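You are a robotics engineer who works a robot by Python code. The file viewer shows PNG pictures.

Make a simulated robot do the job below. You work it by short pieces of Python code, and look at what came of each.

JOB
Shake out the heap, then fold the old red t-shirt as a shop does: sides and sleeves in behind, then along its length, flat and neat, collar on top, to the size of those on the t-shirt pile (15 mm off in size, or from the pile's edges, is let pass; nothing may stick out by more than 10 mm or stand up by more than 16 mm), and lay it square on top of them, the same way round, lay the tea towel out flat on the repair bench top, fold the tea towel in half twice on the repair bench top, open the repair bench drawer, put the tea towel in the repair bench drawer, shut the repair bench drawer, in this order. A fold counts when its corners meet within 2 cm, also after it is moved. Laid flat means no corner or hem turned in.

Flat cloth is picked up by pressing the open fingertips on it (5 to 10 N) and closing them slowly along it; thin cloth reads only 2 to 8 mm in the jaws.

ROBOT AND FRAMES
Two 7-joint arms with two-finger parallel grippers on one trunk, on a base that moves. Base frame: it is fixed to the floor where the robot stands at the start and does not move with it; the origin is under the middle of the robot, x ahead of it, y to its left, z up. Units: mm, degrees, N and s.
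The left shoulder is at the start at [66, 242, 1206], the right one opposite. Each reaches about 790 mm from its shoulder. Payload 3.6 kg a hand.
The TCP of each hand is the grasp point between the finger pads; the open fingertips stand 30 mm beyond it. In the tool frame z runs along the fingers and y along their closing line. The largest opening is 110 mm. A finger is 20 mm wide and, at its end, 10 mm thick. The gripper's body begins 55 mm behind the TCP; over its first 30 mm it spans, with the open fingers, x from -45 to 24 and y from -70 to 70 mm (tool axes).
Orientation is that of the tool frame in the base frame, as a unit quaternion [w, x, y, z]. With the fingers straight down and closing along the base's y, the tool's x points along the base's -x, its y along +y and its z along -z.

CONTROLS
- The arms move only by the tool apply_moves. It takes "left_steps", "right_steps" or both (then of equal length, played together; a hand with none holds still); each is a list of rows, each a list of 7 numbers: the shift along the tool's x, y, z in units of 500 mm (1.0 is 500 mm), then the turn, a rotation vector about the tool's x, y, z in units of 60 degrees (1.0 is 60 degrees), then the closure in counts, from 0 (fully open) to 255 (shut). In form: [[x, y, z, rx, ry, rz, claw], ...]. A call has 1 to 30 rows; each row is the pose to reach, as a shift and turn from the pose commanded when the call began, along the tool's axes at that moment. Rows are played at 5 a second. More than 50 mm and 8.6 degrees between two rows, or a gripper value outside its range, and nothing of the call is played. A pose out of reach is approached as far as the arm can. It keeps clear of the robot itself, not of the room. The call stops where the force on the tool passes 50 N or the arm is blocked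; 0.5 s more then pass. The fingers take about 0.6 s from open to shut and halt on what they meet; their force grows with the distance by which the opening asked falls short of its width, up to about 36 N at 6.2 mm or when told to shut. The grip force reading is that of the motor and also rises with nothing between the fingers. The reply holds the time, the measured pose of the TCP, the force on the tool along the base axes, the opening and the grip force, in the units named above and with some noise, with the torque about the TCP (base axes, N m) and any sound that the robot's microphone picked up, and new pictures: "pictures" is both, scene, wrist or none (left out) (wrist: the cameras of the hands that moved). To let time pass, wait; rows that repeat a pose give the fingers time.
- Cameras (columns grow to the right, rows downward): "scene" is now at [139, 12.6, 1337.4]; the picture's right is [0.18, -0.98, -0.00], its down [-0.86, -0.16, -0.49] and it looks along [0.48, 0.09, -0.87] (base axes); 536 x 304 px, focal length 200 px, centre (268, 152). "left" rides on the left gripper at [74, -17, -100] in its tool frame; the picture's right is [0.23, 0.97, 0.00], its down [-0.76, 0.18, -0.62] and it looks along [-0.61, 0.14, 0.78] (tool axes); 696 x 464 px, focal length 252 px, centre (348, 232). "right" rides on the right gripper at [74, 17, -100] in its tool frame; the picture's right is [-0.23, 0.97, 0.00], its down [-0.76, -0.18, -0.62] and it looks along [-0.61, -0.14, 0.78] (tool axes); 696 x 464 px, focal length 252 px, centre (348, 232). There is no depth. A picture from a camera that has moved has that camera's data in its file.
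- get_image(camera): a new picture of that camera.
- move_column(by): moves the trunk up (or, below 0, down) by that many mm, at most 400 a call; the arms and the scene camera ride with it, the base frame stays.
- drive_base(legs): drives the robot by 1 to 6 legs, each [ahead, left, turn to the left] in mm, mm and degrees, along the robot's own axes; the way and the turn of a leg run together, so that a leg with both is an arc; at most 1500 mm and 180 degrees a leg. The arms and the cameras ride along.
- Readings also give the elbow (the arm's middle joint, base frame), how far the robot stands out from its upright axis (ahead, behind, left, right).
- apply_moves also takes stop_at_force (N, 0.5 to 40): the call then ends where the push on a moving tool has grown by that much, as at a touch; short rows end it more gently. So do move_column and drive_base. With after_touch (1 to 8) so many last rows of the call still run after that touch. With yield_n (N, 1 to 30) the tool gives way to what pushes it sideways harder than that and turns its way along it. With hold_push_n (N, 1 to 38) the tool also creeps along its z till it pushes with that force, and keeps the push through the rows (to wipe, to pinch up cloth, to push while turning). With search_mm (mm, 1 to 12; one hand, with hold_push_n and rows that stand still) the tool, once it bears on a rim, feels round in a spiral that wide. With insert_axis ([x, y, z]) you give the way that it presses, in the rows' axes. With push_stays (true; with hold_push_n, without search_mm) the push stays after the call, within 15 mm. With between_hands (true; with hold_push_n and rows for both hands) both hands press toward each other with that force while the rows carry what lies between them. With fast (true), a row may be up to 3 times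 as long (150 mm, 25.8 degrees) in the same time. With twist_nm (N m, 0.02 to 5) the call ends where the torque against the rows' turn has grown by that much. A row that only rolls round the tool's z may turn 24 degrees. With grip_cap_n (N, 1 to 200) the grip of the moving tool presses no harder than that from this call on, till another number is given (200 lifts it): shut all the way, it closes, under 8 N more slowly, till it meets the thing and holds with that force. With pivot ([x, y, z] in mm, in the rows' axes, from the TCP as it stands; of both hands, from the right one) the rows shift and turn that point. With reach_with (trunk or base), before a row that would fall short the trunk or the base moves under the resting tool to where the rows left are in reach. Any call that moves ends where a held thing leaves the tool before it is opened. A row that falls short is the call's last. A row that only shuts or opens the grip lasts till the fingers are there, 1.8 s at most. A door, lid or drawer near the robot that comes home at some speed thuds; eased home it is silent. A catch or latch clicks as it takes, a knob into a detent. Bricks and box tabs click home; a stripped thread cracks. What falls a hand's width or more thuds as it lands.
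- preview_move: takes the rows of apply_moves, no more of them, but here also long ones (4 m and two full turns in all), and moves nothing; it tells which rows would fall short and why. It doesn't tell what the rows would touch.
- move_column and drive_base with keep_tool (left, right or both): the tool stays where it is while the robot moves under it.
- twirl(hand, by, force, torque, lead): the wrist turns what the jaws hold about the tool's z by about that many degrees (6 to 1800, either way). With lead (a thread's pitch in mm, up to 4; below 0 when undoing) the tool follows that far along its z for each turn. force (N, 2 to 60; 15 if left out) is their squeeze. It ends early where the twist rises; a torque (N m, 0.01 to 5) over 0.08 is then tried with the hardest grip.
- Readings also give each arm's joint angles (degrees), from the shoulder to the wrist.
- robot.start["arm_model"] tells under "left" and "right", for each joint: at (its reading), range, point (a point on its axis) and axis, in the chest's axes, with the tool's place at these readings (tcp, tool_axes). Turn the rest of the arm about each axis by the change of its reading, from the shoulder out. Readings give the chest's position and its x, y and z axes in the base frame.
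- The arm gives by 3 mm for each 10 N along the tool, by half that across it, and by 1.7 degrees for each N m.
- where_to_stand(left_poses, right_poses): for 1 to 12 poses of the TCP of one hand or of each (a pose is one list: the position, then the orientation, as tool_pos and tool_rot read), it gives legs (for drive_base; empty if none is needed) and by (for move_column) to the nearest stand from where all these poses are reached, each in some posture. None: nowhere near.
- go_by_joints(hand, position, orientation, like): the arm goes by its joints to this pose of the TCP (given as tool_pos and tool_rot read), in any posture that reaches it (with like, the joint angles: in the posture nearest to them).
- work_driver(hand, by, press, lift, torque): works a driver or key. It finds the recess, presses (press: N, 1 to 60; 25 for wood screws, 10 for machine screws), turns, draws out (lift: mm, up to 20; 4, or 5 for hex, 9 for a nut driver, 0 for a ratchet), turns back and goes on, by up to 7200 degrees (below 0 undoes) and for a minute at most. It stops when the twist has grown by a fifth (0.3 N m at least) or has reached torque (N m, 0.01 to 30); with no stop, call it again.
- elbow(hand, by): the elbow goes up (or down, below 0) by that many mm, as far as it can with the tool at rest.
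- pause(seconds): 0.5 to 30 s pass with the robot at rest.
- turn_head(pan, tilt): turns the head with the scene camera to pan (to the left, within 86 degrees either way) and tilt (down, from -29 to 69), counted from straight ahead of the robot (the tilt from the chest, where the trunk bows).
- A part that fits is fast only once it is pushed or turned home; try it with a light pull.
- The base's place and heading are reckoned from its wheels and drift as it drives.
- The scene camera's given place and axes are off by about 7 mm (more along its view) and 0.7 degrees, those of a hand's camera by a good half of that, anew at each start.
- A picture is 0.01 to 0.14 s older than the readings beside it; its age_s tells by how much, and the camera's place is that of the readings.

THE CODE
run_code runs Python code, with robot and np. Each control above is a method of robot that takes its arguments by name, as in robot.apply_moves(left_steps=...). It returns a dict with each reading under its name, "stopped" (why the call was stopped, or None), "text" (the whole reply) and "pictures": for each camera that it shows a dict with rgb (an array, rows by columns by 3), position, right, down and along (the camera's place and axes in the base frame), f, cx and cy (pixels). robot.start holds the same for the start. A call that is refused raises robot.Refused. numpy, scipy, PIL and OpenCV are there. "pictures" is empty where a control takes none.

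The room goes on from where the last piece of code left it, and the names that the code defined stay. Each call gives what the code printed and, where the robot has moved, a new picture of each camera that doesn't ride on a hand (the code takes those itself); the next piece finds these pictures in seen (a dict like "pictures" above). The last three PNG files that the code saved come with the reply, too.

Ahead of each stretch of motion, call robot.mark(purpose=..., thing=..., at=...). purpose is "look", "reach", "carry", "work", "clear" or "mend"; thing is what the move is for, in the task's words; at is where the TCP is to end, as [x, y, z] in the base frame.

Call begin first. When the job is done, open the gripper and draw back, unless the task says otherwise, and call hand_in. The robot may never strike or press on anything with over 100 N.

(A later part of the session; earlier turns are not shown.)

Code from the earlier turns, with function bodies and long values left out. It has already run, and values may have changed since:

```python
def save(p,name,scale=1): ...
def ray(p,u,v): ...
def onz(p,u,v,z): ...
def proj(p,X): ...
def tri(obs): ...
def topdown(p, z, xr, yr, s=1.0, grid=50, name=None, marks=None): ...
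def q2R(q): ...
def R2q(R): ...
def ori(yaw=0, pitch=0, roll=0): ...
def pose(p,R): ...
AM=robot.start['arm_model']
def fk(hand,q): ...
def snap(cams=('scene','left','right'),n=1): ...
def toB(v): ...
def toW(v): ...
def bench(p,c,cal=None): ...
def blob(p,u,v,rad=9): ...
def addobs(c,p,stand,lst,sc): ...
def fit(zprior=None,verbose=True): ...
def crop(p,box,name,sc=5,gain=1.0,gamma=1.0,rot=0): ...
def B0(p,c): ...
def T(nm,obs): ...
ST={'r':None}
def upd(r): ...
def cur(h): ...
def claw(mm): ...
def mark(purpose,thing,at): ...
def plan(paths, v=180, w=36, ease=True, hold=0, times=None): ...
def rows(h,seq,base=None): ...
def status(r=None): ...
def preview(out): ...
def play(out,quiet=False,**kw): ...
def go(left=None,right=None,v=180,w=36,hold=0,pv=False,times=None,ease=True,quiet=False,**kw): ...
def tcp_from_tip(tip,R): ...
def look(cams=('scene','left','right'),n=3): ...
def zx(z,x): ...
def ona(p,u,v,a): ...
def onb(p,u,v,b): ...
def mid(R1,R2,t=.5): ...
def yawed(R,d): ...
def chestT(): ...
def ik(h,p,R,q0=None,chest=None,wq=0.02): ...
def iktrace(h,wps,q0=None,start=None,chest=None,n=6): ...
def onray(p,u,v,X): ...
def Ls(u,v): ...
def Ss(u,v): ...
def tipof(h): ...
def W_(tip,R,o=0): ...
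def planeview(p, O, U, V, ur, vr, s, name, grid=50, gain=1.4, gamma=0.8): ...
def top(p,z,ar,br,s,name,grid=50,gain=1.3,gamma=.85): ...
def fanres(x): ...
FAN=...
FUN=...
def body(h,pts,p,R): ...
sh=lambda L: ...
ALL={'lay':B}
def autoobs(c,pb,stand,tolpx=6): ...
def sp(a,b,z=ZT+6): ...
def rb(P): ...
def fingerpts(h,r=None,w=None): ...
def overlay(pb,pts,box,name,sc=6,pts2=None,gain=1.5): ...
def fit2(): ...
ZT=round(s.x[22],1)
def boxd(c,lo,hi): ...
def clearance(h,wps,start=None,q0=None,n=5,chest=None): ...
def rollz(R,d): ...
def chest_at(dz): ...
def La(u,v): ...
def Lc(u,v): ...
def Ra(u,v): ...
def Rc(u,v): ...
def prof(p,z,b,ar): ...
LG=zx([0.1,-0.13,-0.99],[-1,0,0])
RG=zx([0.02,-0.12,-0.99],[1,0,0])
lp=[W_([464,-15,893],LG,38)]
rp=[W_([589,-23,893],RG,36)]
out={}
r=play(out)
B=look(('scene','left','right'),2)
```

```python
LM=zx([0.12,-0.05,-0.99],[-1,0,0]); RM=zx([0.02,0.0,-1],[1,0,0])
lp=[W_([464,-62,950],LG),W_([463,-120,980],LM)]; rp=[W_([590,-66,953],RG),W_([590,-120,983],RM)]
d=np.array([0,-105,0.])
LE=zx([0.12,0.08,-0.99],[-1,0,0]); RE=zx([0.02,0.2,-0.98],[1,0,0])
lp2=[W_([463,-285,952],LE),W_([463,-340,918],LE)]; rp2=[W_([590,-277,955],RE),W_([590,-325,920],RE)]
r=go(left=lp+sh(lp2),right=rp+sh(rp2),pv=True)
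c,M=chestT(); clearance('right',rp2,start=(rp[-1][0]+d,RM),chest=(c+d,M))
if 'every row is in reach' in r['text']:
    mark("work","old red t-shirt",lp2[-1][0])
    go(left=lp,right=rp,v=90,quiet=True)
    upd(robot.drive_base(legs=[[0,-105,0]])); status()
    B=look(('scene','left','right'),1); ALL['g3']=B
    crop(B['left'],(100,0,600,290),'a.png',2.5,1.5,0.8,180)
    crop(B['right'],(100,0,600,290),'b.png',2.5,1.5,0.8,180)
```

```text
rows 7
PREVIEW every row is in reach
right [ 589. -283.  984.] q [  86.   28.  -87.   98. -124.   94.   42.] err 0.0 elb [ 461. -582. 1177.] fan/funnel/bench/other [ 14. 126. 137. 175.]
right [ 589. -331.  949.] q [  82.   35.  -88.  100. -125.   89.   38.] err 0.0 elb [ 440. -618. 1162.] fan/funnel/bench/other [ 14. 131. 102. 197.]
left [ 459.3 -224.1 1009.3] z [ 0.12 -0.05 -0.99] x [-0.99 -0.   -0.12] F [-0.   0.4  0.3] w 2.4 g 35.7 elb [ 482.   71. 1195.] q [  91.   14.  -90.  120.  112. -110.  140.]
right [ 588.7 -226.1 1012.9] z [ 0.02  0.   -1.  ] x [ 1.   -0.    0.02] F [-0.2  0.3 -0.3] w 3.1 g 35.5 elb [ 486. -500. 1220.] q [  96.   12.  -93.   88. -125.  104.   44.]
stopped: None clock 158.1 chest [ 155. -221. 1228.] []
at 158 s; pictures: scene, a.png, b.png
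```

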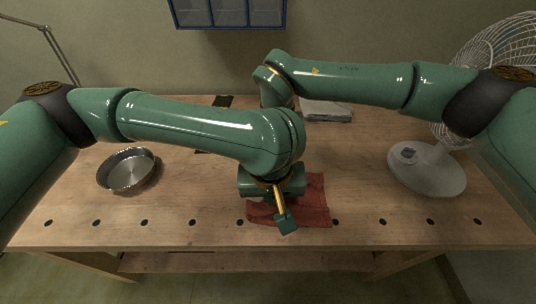

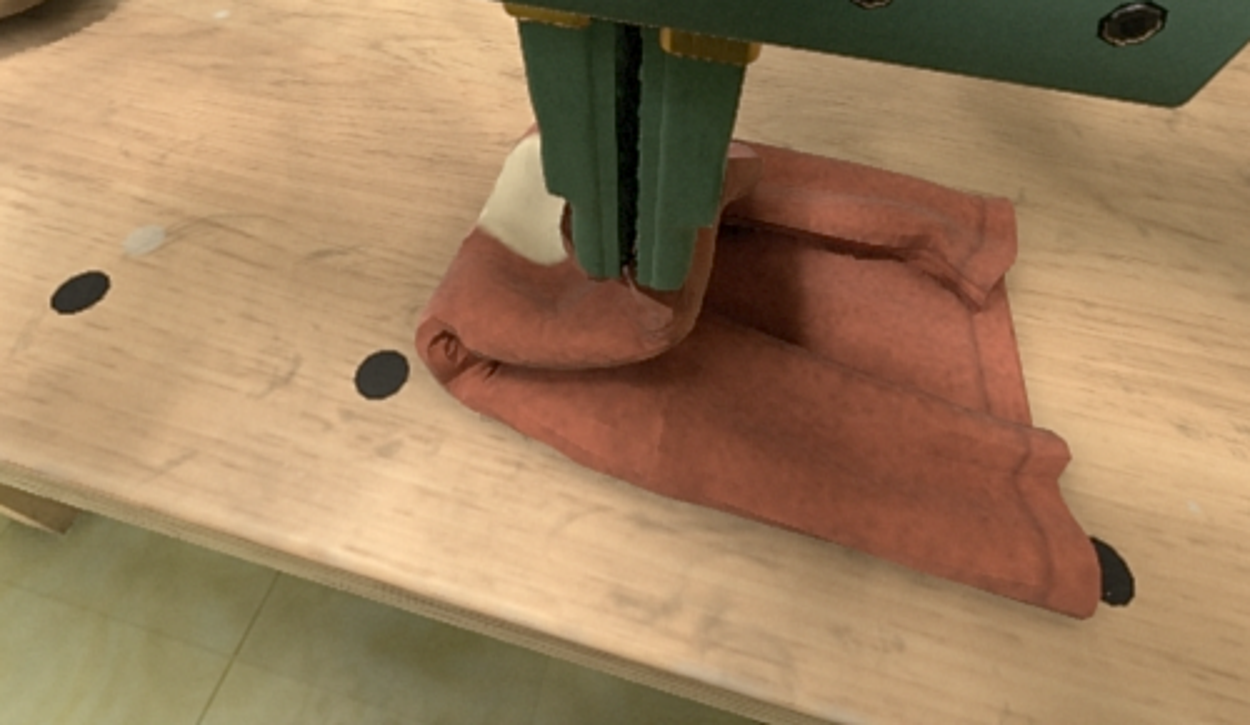

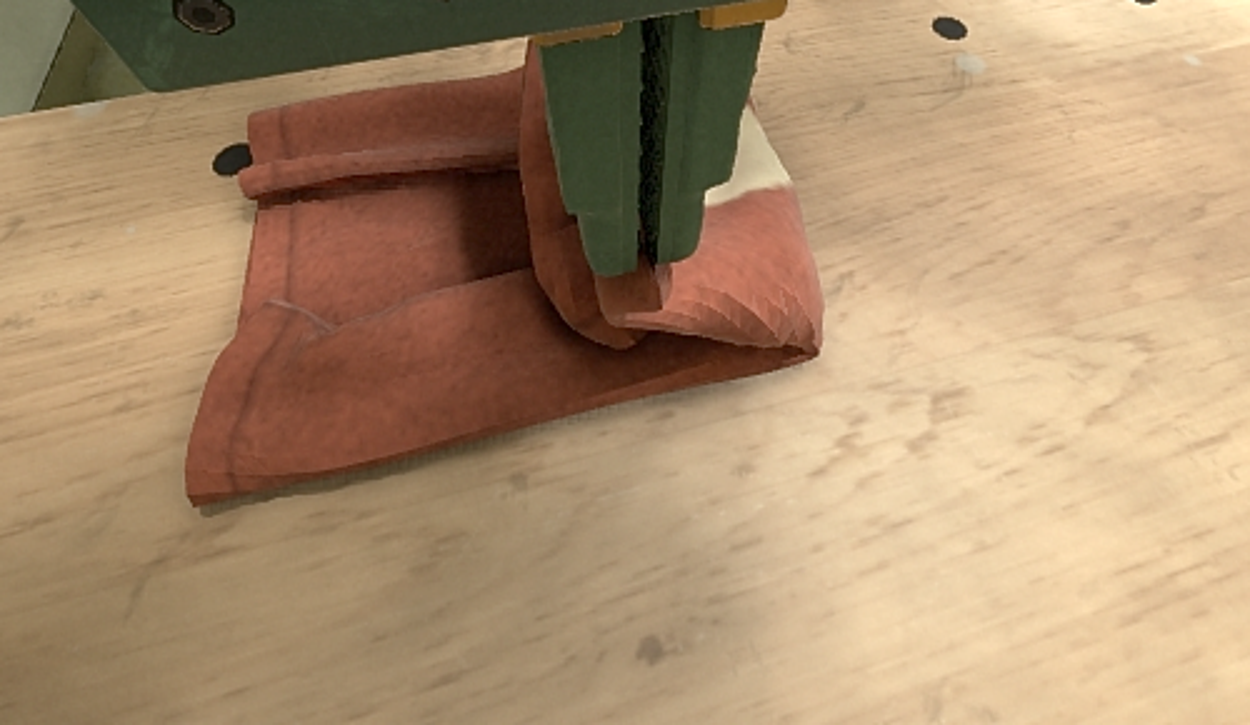

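```python
upd(robot.drive_base(legs=[[-100,0,0]],keep_tool='both')); status()
clearance('right',rp2)
r=go(left=lp2,right=rp2,pv=True)
if 'every row is in reach' in r['text']:
    go(left=lp2,right=rp2,v=70,hold=1)
    B=look(('scene','left','right'),3); ALL['g4']=B
    crop(B['left'],(60,0,560,290),'a.png',2.5,1.5,0.8,180)
    crop(B['right'],(150,0,650,290),'b.png',2.5,1.5,0.8,180)
    top(B['scene'],ZT+15,(400,680),(-450,-120),3.5,'c.png')
```

```text
left [ 460.6 -224.1 1009.3] z [ 0.12 -0.05 -0.99] x [-0.99 -0.   -0.12] F [0.  0.2 0.1] w 2.4 g 36.1 elb [ 381.   69. 1181.] q [  88.   14.  -85.  100.  111. -110.  120.]
right [ 590.1 -226.5 1012.7] z [ 0.02  0.01 -1.  ] x [ 1.   -0.    0.02] F [-0.3 -0.2 -0.4] w 3.1 g 36.2 elb [ 389. -440. 1222.] q [  96.    1.  -95.   54. -120.  102.   21.]
stopped: None clock 160.8 chest [  57. -221. 1228.] []
right [ 589. -283.  984.] q [  89.   17.  -88.   67. -117.   93.   22.] err 0.0 elb [ 381. -525. 1188.] fan/funnel/bench/other [110. 126. 137. 174.]
right [ 589. -331.  949.] q [  86.   23.  -89.   70. -117.   89.   20.] err 0.0 elb [ 370. -558. 1170.] fan/funnel/bench/other [ 86. 131. 102. 197.]
rows 4
PREVIEW every row is in reach
left [ 459.1 -342.5  947.8] z [ 0.12  0.08 -0.99] x [-0.99  0.01 -0.12] F [0.2 0.5 0.5] w 2.4 g 36.2 elb [ 366.  -77. 1161.] q [  84.  -13.  -92.   68.  106. -109.  117.]
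right [ 588.9 -331.   949.7] z [ 0.03  0.2  -0.98] x [ 1.   -0.01  0.02] F [-0.5  0.4 -0.2] w 3.1 g 35.7 elb [ 369. -561. 1171.] q [  86.   24.  -89.   70. -117.   88.   20.]
stopped: None clock 163.4 chest [  56. -221. 1228.] []
at 164 s; pictures: scene, a.png, b.png, c.png
```

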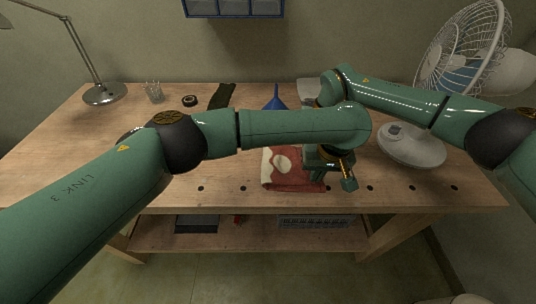

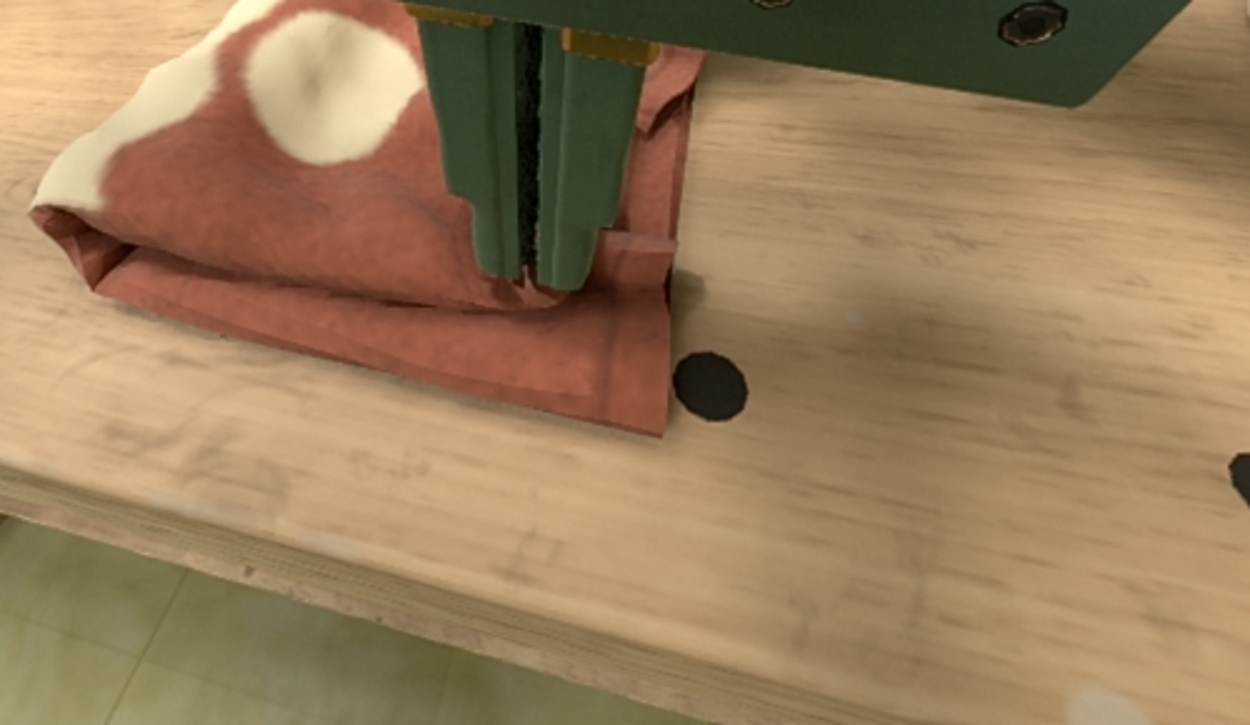

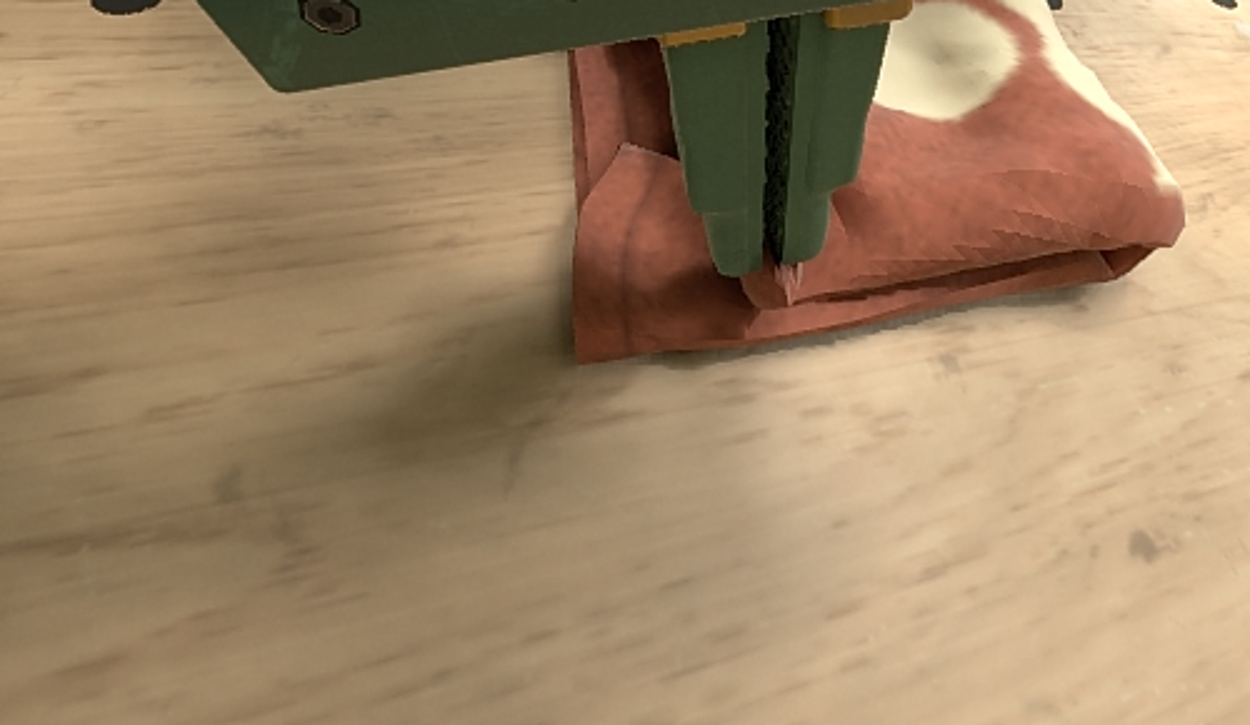

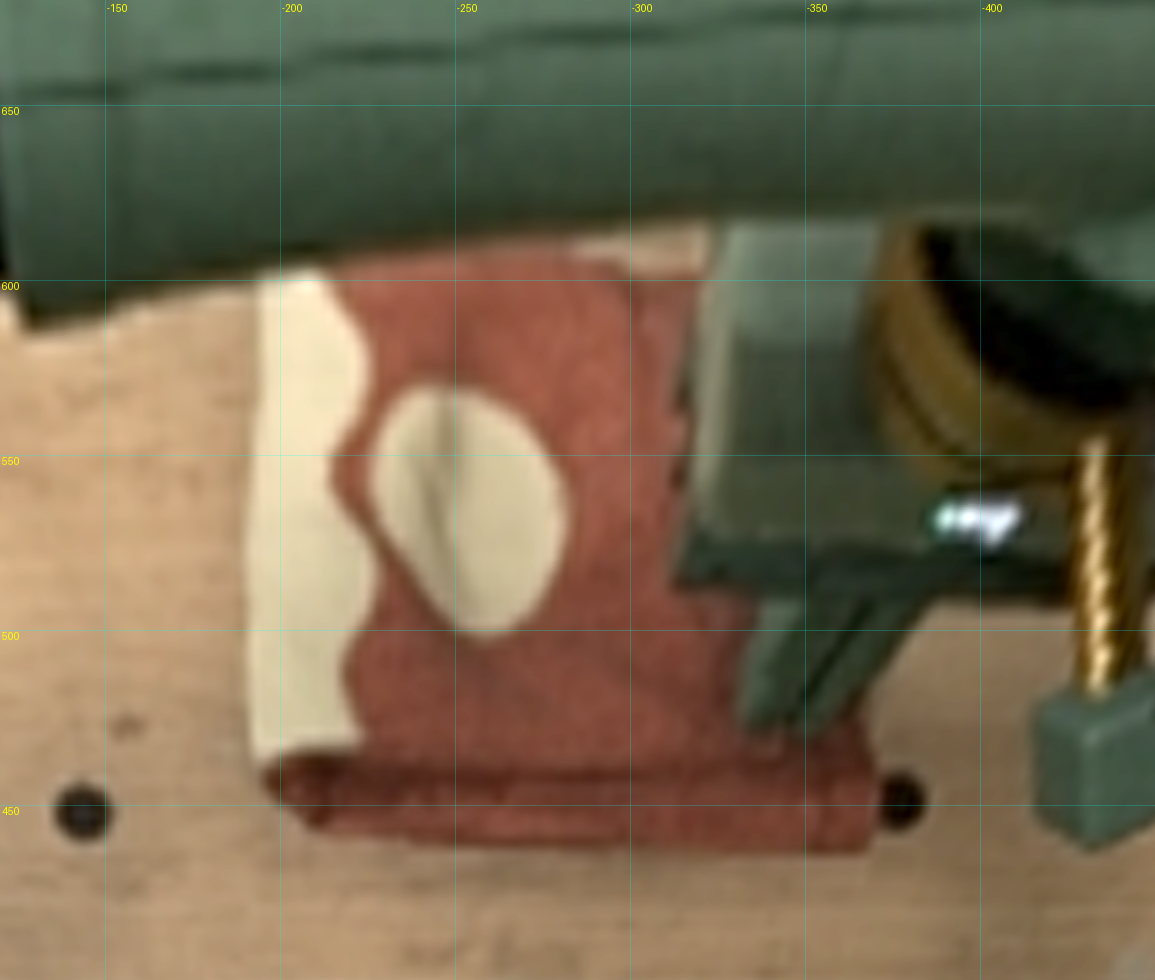

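```python
LE2=zx([0.14,0.25,-0.96],[-1,0,0]); RE2=zx([0.02,0.42,-0.9],[1,0,0])
lp=[W_([463,-352,911],LE2,0),W_([463,-354,912],LE2,14),W_([463,-385,917],LE,14),W_([463,-395,965],LM,14)]
rp=[W_([590,-337,913],RE2,0),W_([590,-339,914],RE2,14),W_([590,-370,919],RE2,14),W_([590,-385,970],RE,14)]
clearance('right',rp)
r=go(left=lp,right=rp,pv=True)
```

```text
right [ 589. -350.  940.] q [  79.   30.  -81.   71. -108.   81.   13.] err 0.0 elb [ 349. -593. 1144.] fan/funnel/bench/other [ 58. 141.  74. 230.]
right [ 589. -352.  941.] q [  79.   30.  -81.   71. -108.   81.   13.] err 0.0 elb [ 348. -595. 1144.] fan/funnel/bench/other [ 57. 147.  74. 254.]
right [ 589. -383.  946.] q [  79.   34.  -80.   72. -107.   83.    9.] err 0.0 elb [ 340. -613. 1149.] fan/funnel/bench/other [ 36. 152.  76. 257.]
right [ 589. -391.  999.] q [  91.   32.  -88.   75. -115.   95.   14.] err 0.0 elb [ 355. -603. 1200.] fan/funnel/bench/other [ 40. 174.  94. 236.]
rows 7
PREVIEW left hand would fall short: row 4 (row 4: joint 2 at its end (1 is at the shoulder); short by 10.0 mm and 2.0 degrees; another posture of the arm reaches the last pose; with reach_with the robot looks for a place from which the rows are in reach)
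at 164 s; pictures: scene
```

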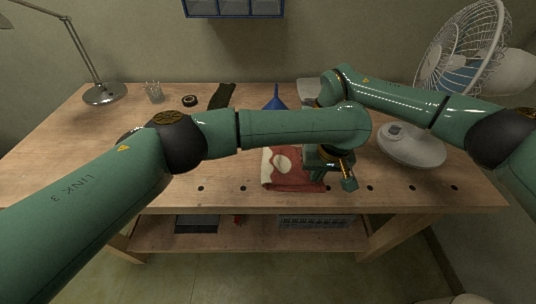

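```python
LE2=zx([0.14,0.16,-0.98],[-1,0,0]); LE3=zx([0.14,-0.05,-0.99],[-1,0,0])
RE2=zx([0.02,0.38,-0.92],[1,0,0])
lp=[W_([463,-352,911],LE2,0),W_([463,-354,912],LE2,14),W_([463,-385,917],LE3,14),W_([463,-380,965],LE3,14),W_([470,-200,1020],LM,14)]
rp=[W_([590,-337,913],RE2,0),W_([590,-339,914],RE2,14),W_([590,-370,919],RE,14),W_([588,-378,970],RE,14),W_([560,-385,1020],RE,14)]
r=go(left=lp,right=rp,pv=True,times=[0.8,0.6,0.8,0.6,1.4])
if 'every row is in reach' in r['text']:
    mark("work","old red t-shirt",lp[0][0])
    go(left=lp[:2],right=rp[:2],times=[0.8,0.6],ease=False,hold=1)
    mark("clear","old red t-shirt",lp[-1][0])
    go(left=lp[2:],right=rp[2:],times=[0.8,0.6,1.4],hold=1)
    B=look(('scene','left','right'),3); ALL['g5']=B
    crop(B['left'],(60,0,660,290),'a.png',2.3,1.5,0.8,180)
    crop(B['right'],(60,0,660,290),'b.png',2.3,1.5,0.8,180)
    top(B['scene'],ZT+22,(400,680),(-450,-120),3.5,'c.png')
```

```text
rows 21
PREVIEW every row is in reach
left [ 459.  -358.3  940.9] z [ 0.14  0.16 -0.98] x [-0.99  0.03 -0.13] F [0.  0.2 0.2] w 13.6 g 0.1 elb [ 351. -113. 1162.] q [  84.  -20.  -94.   59.  107. -112.  116.]
right [ 589.3 -350.2  941.3] z [ 0.02  0.38 -0.93] x [ 1.   -0.01  0.02] F [-0.6  0.5 -0.3] w 13.7 g 0.0 elb [ 352. -590. 1150.] q [  80.   29.  -82.   71. -110.   83.   14.]
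stopped: None clock 170.3 chest [  57. -222. 1228.] []
left [ 465.1 -199.4 1050.1] z [ 0.13 -0.05 -0.99] x [-0.99 -0.01 -0.13] F [-0.1  0.1  0. ] w 13.6 g 0.0 elb [ 380.   91. 1209.] q [  92.   18.  -83.  103.  118. -113.  121.]
right [ 560.4 -391.1 1049.7] z [ 0.02  0.2  -0.98] x [ 1.   -0.    0.02] F [-0.1  0.2 -0.5] w 13.7 g 0.0 elb [ 344. -625. 1227.] q [  96.   37.  -88.   85. -114.   99.   18.]
stopped: None clock 173.7 chest [  56. -222. 1228.] []
at 174 s; pictures: scene, a.png, b.png, c.png
```

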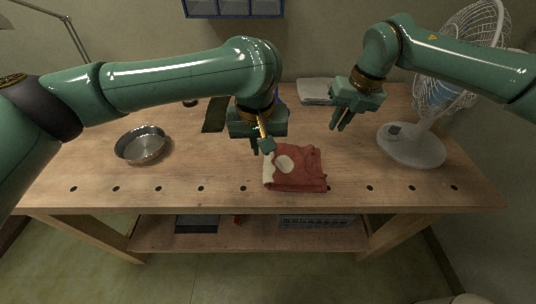

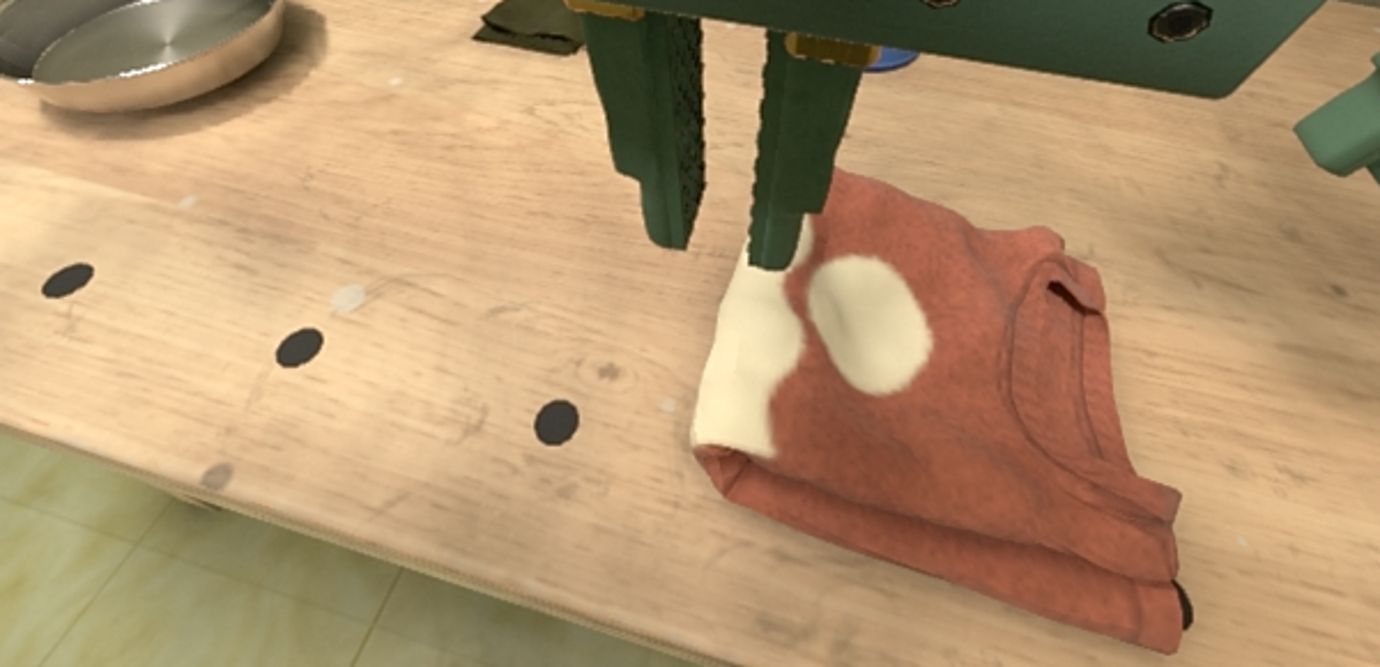

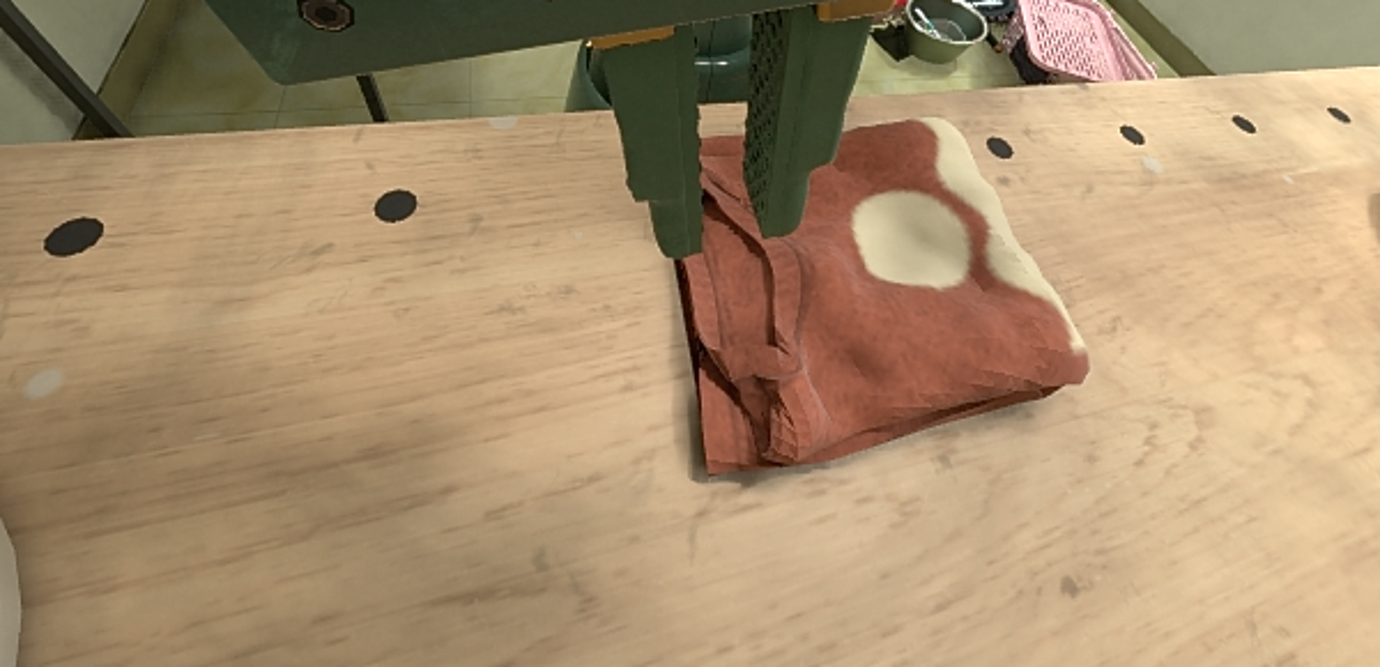

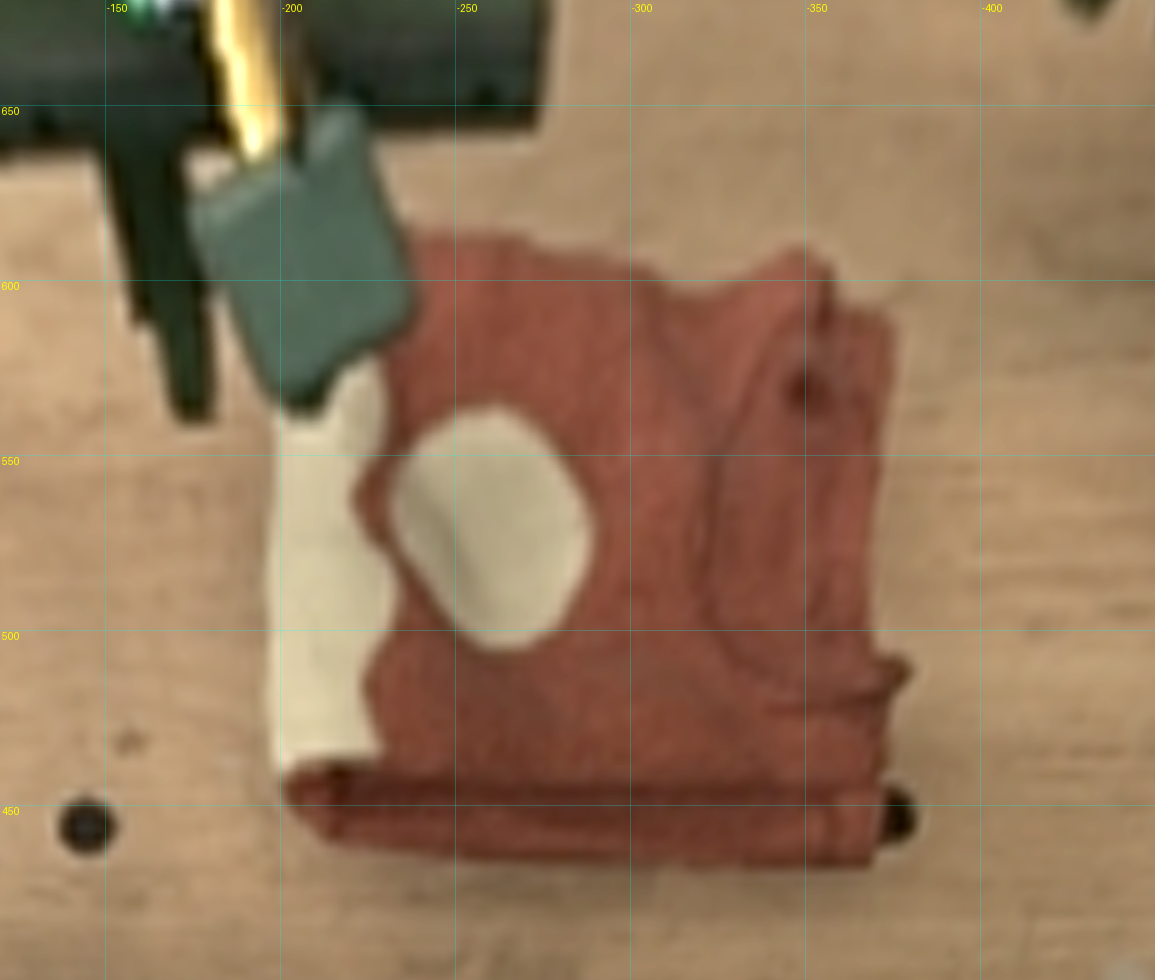

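```python
import inspect
status()
P=look(['scene','left','right'])
print(P.keys())
```

```text
left [ 465.1 -199.4 1050.1] z [ 0.13 -0.05 -0.99] x [-0.99 -0.01 -0.13] F [-0.1  0.1  0. ] w 13.6 g 0.0 elb [ 380.   91. 1209.] q [  92.   18.  -83.  103.  118. -113.  121.]
right [ 560.4 -391.1 1049.7] z [ 0.02  0.2  -0.98] x [ 1.   -0.    0.02] F [-0.1  0.2 -0.5] w 13.7 g 0.0 elb [ 344. -625. 1227.] q [  96.   37.  -88.   85. -114.   99.   18.]
stopped: None clock 173.7 chest [  56. -222. 1228.] []
dict_keys(['scene', 'left', 'right'])
at 174 s; pictures: none, as the robot has not moved
```

```python
top(P['scene'],895,(380,1020),(-620,120),1.4,'s.png')
top(P['left'],895,(400,680),(-440,-140),3,'l.png',grid=20)
top(P['right'],895,(400,680),(-440,-140),3,'r.png',grid=20)
```

```text
at 174 s; pictures: s.png, l.png, r.png
```

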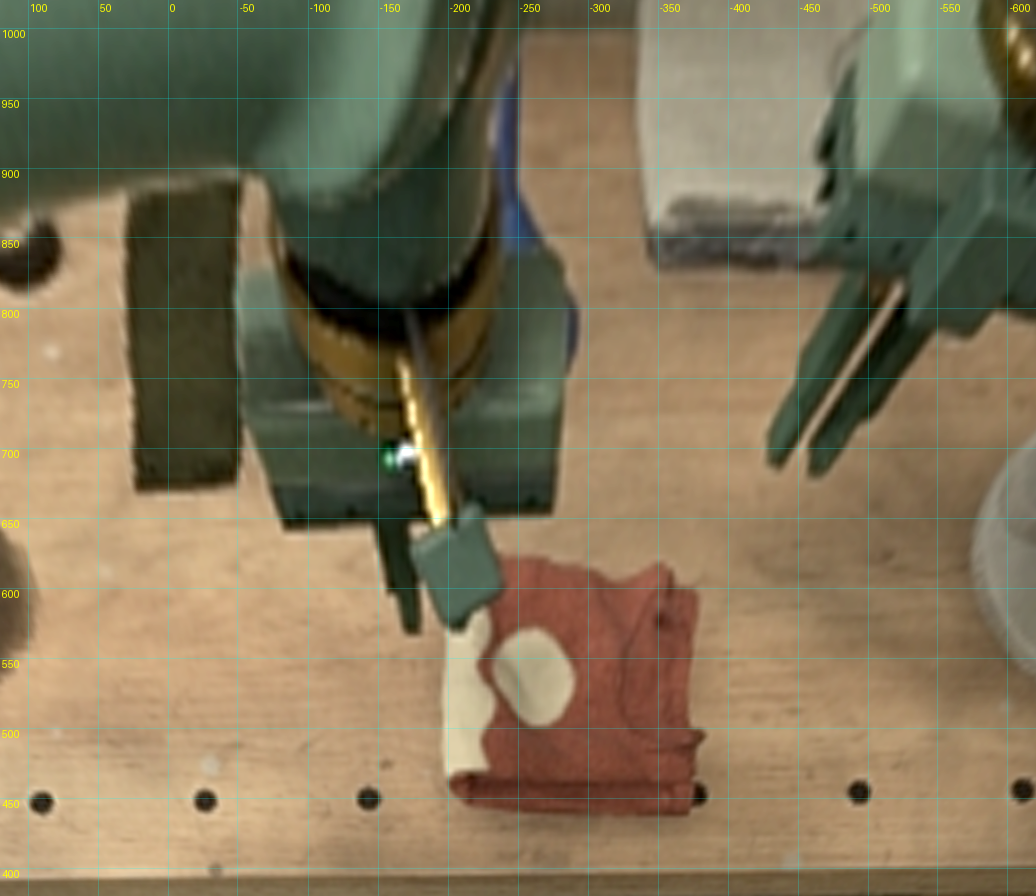

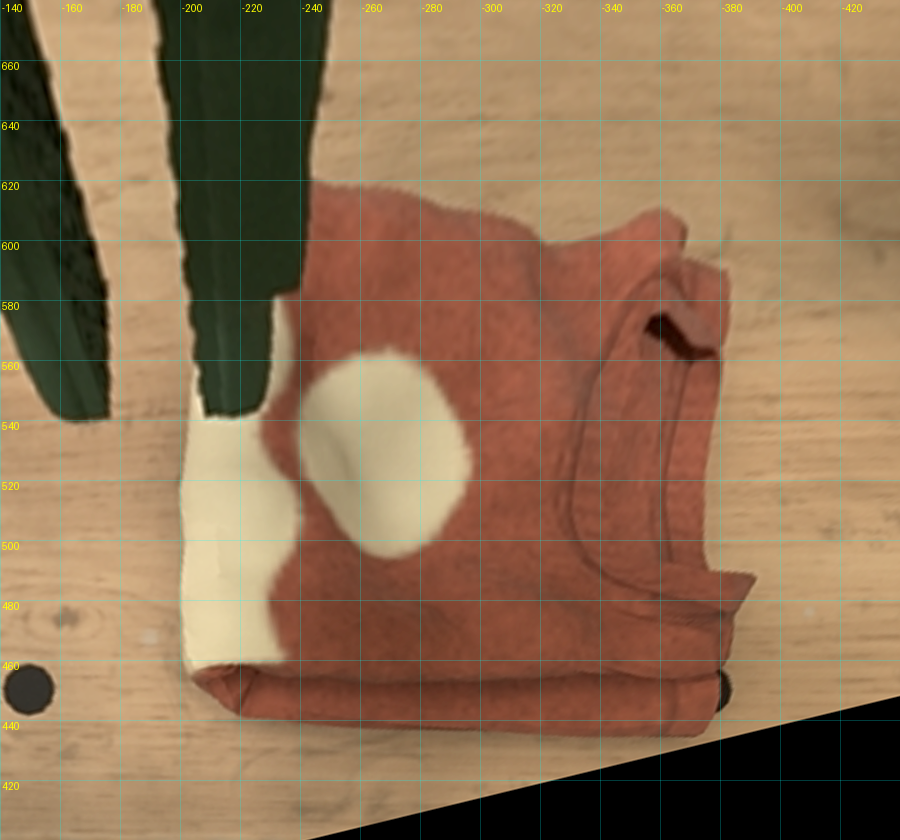

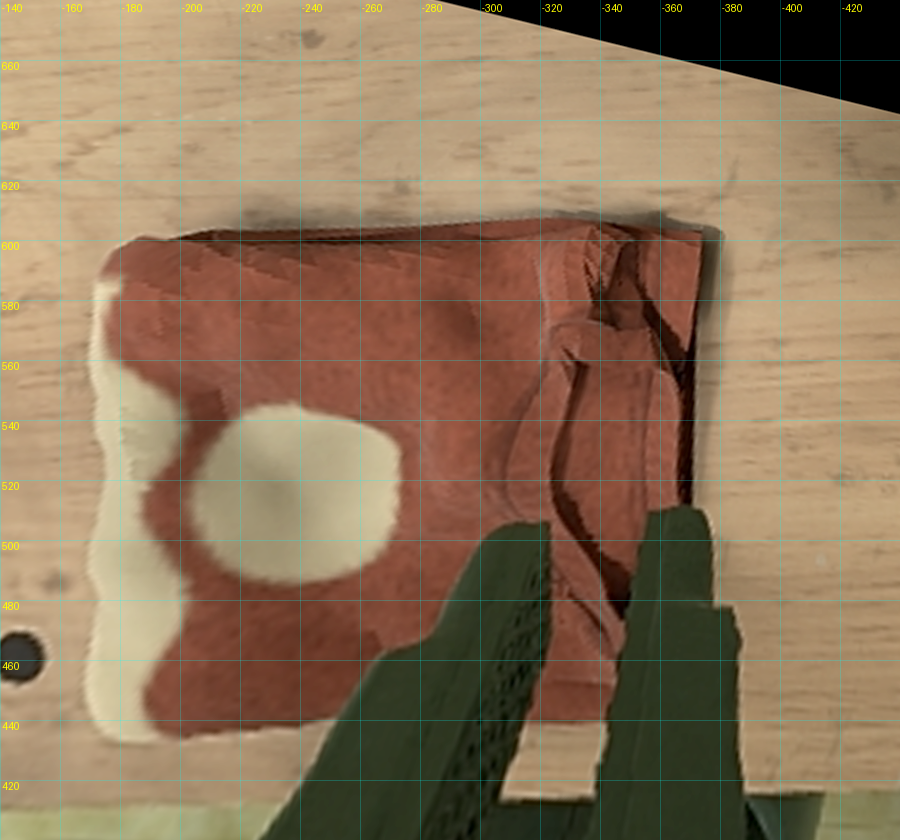

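```python
for c in ('left','right','scene'):
    print(c,P[c]['position'].round(),proj(P[c],np.array([[585,-350,900],[460,-200,900.]])).round())
u,v=proj(P['right'],np.array([570,-335,900.])); crop(P['right'],(int(u-80),int(v-70),int(u+80),int(v+70)),'r.png',6,1.3,.85)
u,v=proj(P['left'],np.array([560,-335,900.])); crop(P['left'],(int(u-70),int(v-60),int(u+70),int(v+60)),'l.png',7,1.3,.85)
u,v=proj(P['scene'],np.array([530,-290,900.])); crop(P['scene'],(int(u-50),int(v-40),int(u+50),int(v+40)),'s.png',10,1.3,.85)
```

```text
left [ 382. -212. 1139.] [[209. 179.]
 [361. 104.]]
right [ 633. -430. 1144.] [[330. 111.]
 [255. 226.]]
scene [ 166. -215. 1379.] [[312. 151.]
 [264. 184.]]
at 174 s; pictures: r.png, l.png, s.png
```

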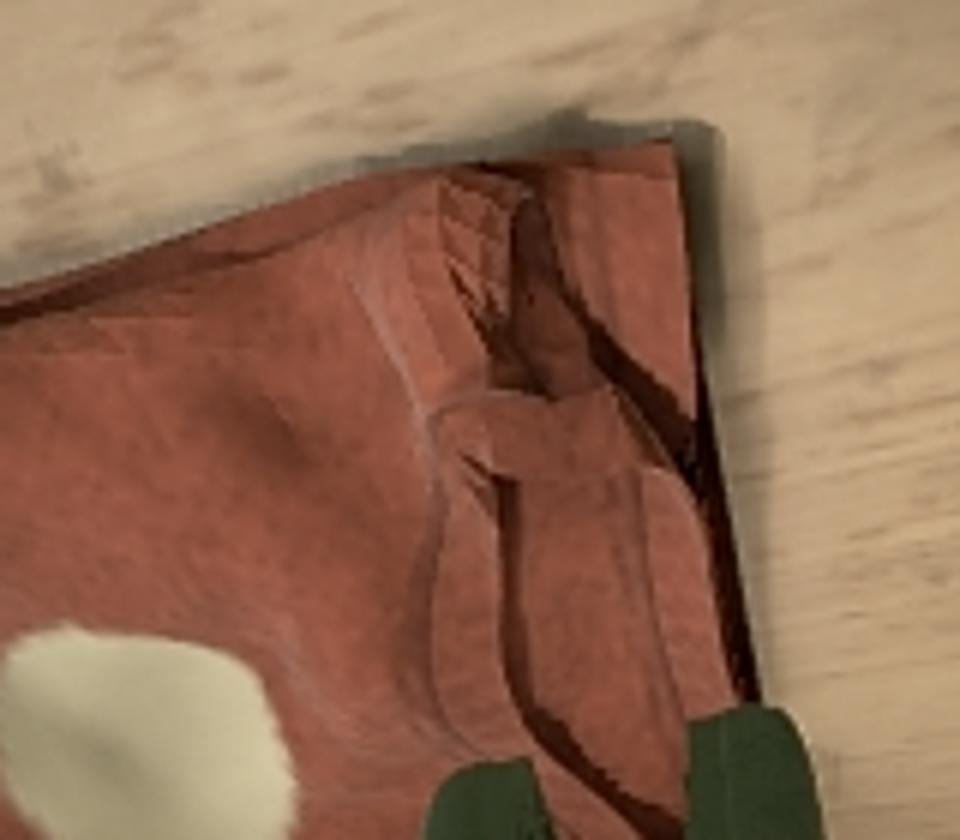

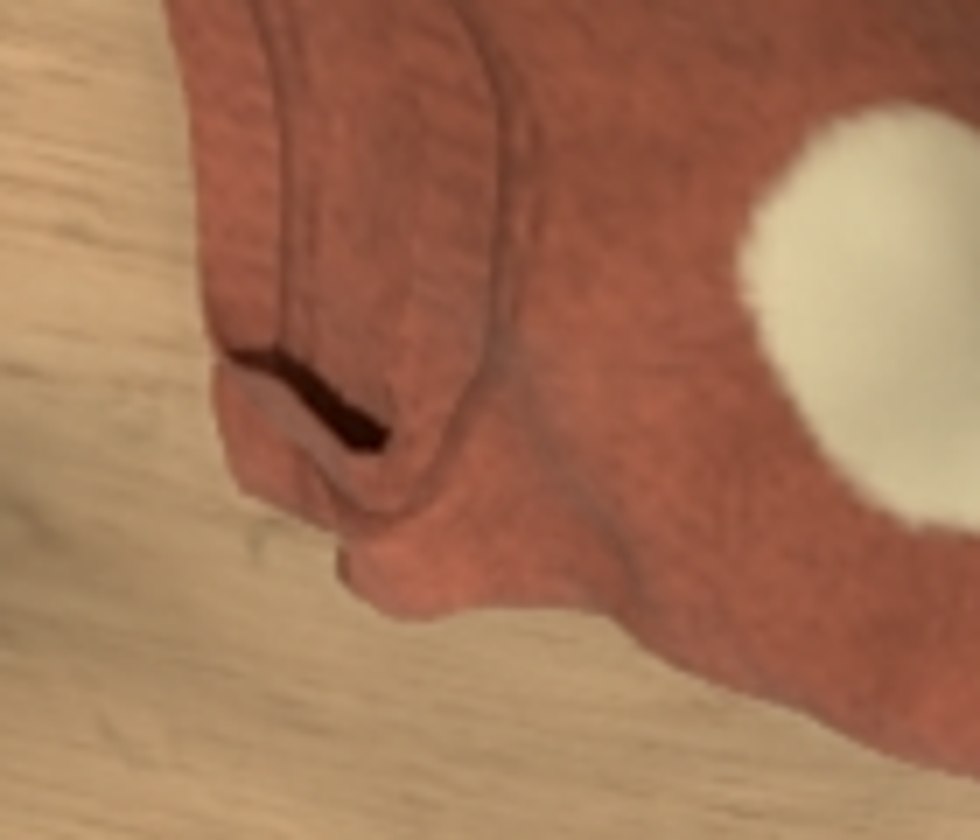

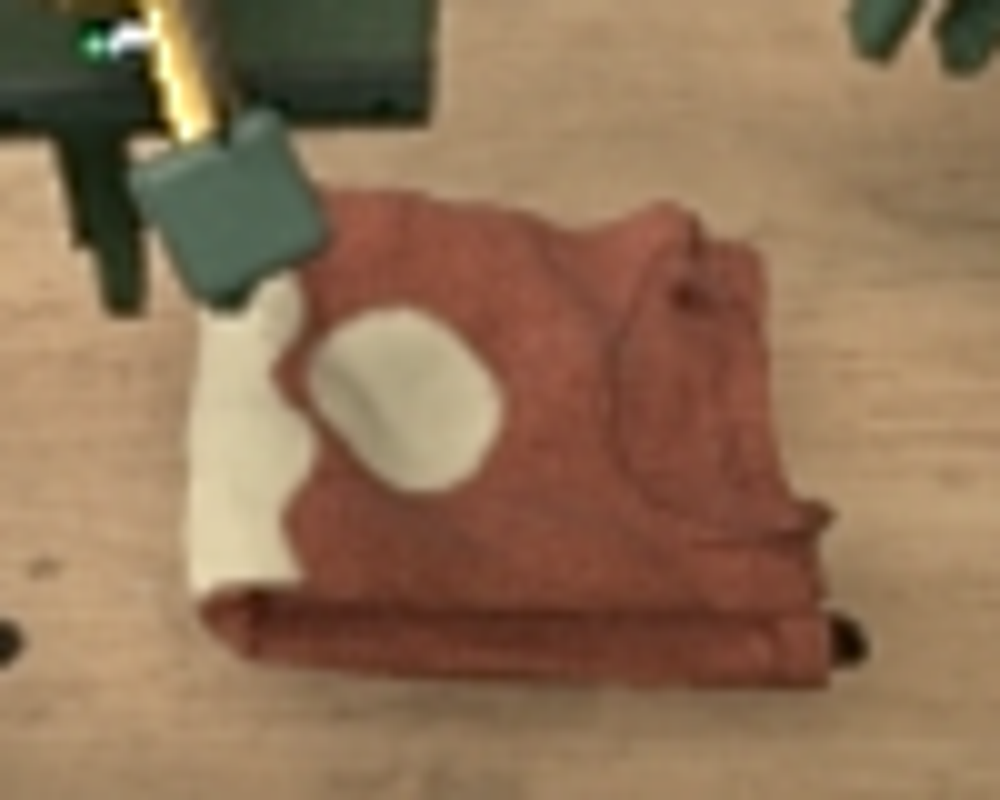

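```python
ur,vr=proj(P['right'],np.array([570,-335,900.])); ul,vl=proj(P['left'],np.array([560,-335,900.])); us,vs=proj(P['scene'],np.array([530,-290,900.]))
Rr=lambda x,y:(P['right'],int(ur-80)+x/6,int(vr-70)+y/6)
Ll=lambda x,y:(P['left'],int(ul-70)+x/7,int(vl-60)+y/7)
Ss=lambda x,y:(P['scene'],int(us-50)+x/10,int(vs-40)+y/10)
T('peak',[Rr(445,178),Ll(400,615)])
T('peak2',[Rr(520,190),Ll(340,565)])
T('collar bend',[Rr(490,470),Ll(385,440)])
T('collar tip',[Rr(640,468),Ll(275,352)])
T('collar tip2',[Rr(690,490),Ll(220,350)])
T('hem corner',[Rr(678,178),Ll(240,490)])
T('valley',[Rr(345,240),Ll(610,612)])
T('peak S',[Ss(675,205),Ll(400,615)])
T('near collar tip',[Ss(830,515),(P['left'],*proj(P['left'],np.array([488,-391,895.])))])
```

```text
peak [ 602.2 -347.9  908.1] [6.1, 6.1]
peak2 [ 597.5 -357.8  904.7] [6.8, 6.8]
collar bend [ 562.3 -342.5  911.9] [5.1, 5.1]
collar tip [ 556.7 -363.1  902.6] [3.7, 3.7]
collar tip2 [ 554.4 -370.1  906.7] [1.9, 1.9]
hem corner [ 593.6 -378.3  895. ] [6.0, 6.0]
valley [ 598.5 -320.6  895.2] [1.7, 1.7]
peak S [ 591.8 -347.   917.6] [2.7, 2.7]
near collar tip [ 478.4 -374.6  917.7] [0.3, 0.3]
at 174 s; pictures: none, as the robot has not moved
```

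```python
print(ST['r']['text'])
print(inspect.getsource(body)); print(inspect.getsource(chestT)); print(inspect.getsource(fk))
for h in AM: print(h,{k:np.round(v,1).tolist() for k,v in AM[h].items()})
print(FAN.min(0),FAN.max(0),FUN.min(0),FUN.max(0))
crop(P['scene'],(0,0,536,304),'s.png',2,1.2,.85)
```

```text
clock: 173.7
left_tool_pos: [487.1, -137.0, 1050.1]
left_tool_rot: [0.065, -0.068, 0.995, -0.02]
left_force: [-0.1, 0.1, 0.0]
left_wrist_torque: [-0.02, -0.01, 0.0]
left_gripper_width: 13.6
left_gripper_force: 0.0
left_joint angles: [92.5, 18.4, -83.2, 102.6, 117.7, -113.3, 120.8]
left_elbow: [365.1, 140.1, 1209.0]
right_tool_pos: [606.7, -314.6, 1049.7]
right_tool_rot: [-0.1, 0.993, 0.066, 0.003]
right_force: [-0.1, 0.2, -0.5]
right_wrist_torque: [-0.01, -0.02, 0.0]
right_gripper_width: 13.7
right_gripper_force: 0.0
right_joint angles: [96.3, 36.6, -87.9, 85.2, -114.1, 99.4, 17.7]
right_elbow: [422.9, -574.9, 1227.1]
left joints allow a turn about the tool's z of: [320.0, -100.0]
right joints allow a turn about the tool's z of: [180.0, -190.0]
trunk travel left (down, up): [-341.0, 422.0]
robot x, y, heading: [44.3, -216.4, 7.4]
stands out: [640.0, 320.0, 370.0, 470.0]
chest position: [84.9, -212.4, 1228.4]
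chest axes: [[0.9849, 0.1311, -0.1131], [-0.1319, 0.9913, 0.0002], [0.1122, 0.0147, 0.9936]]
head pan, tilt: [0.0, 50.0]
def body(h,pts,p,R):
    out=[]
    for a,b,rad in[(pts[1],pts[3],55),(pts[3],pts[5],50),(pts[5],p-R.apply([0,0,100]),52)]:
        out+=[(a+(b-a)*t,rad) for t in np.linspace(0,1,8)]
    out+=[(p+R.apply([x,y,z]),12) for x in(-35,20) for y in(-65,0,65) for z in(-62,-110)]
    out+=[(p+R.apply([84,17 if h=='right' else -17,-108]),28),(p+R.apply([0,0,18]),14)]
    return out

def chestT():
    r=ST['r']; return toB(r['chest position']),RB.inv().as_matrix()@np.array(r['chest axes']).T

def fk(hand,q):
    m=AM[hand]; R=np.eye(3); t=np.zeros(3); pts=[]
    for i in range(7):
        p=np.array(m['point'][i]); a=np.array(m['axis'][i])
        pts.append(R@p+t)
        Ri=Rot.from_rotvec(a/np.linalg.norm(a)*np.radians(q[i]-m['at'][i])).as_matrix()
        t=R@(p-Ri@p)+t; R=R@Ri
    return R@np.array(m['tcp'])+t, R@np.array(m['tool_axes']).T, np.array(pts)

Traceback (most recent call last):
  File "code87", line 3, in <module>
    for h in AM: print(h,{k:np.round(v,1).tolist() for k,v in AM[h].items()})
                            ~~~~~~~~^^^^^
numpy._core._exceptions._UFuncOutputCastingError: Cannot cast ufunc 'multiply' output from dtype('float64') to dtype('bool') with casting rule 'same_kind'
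at 174 s; pictures: none, as the robot has not moved
```

```python
status()
for h in ('left','right'):
    for k,v in AM[h].items():
        try: print(h,k,np.round(np.array(v,float),1).tolist())
        except Exception as e: print(h,k,v)
print(FAN.min(0),FAN.max(0),FUN.min(0),FUN.max(0))
print({k:robot.start[k] for k in robot.start if k in('chest position','chest axes','stands out','robot x, y, heading')})
crop(P['scene'],(0,0,536,304),'s.png',2,1.2,.85)
```

```text
left [ 465.1 -199.4 1050.1] z [ 0.13 -0.05 -0.99] x [-0.99 -0.01 -0.13] F [-0.1  0.1  0. ] w 13.6 g 0.0 elb [ 380.   91. 1209.] q [  92.   18.  -83.  103.  118. -113.  121.]
right [ 560.4 -391.1 1049.7] z [ 0.02  0.2  -0.98] x [ 1.   -0.    0.02] F [-0.1  0.2 -0.5] w 13.7 g 0.0 elb [ 344. -625. 1227.] q [  96.   37.  -88.   85. -114.   99.   18.]
stopped: None clock 173.7 chest [  56. -222. 1228.] []
left at [118.2, 24.0, -92.2, 86.1, 149.9, -120.6, 103.8]
left range [[-66.0, 170.0], [-23.0, 147.0], [-147.0, 147.0], [2.0, 144.0], [-164.0, 164.0], [-164.0, 164.0], [-172.0, 172.0]]
left point [[19.4, 173.8, 0.2], [19.4, 241.8, 0.2], [94.6, 280.0, 40.6], [281.3, 342.4, 139.7], [343.6, 274.7, 169.4], [427.9, 101.8, 206.3], [435.0, 101.8, 151.8]]
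left axis [[0.0, -1.0, 0.0], [-0.5, 0.0, 0.9], [-0.8, -0.4, -0.4], [0.5, 0.0, -0.9], [-0.4, 0.9, -0.2], [-0.9, 0.2, 0.4], [-0.1, 0.0, 1.0]]
left slides [0.0, 0.0, 0.0, 0.0, 0.0, 0.0, 0.0]
left tcp [452.4, 101.8, 17.9]
left tool_axes [[-1.0, 0.0, -0.1], [0.0, 1.0, 0.0], [0.1, -0.0, -1.0]]
right at [110.7, 60.4, -73.9, 132.0, -115.6, 133.5, -153.7]
right range [[-66.0, 170.0], [-23.0, 147.0], [-147.0, 147.0], [2.0, 144.0], [-164.0, 164.0], [-164.0, 164.0], [-172.0, 172.0]]
right point [[19.3, -173.6, 0.2], [19.3, -241.6, 0.2], [62.5, -323.0, 16.6], [183.1, -499.2, 71.0], [224.9, -422.7, 112.9], [264.0, -239.8, 170.8], [271.5, -239.8, 116.3]]
right axis [[0.0, -1.0, 0.0], [0.4, -0.0, -0.9], [0.5, -0.9, 0.2], [-0.6, -0.1, 0.8], [0.2, 0.9, 0.3], [-0.3, 0.8, -0.5], [0.1, 0.0, -1.0]]
right slides [0.0, 0.0, 0.0, 0.0, 0.0, 0.0, 0.0]
right tcp [289.9, -239.8, -17.4]
right tool_axes [[-1.0, -0.0, -0.1], [-0.0, 1.0, 0.0], [0.1, 0.0, -1.0]]
[ 520.82393016 -804.9018089   900.        ] [ 771.54594194 -589.08407239 1276.06662463] [ 712.         -299.67940085  890.        ] [ 846.         -188.30182182 1010.        ]
{'robot x, y, heading': [0.5, -0.0, -0.1], 'stands out': [560.0, 270.0, 410.0, 570.0], 'chest position': [47.0, -0.1, 1208.2], 'chest axes': [[0.9916, 0.0, -0.1294], [0.0, 1.0, 0.0001], [0.1294, -0.0001, 0.9916]]}
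at 174 s; pictures: s.png
```

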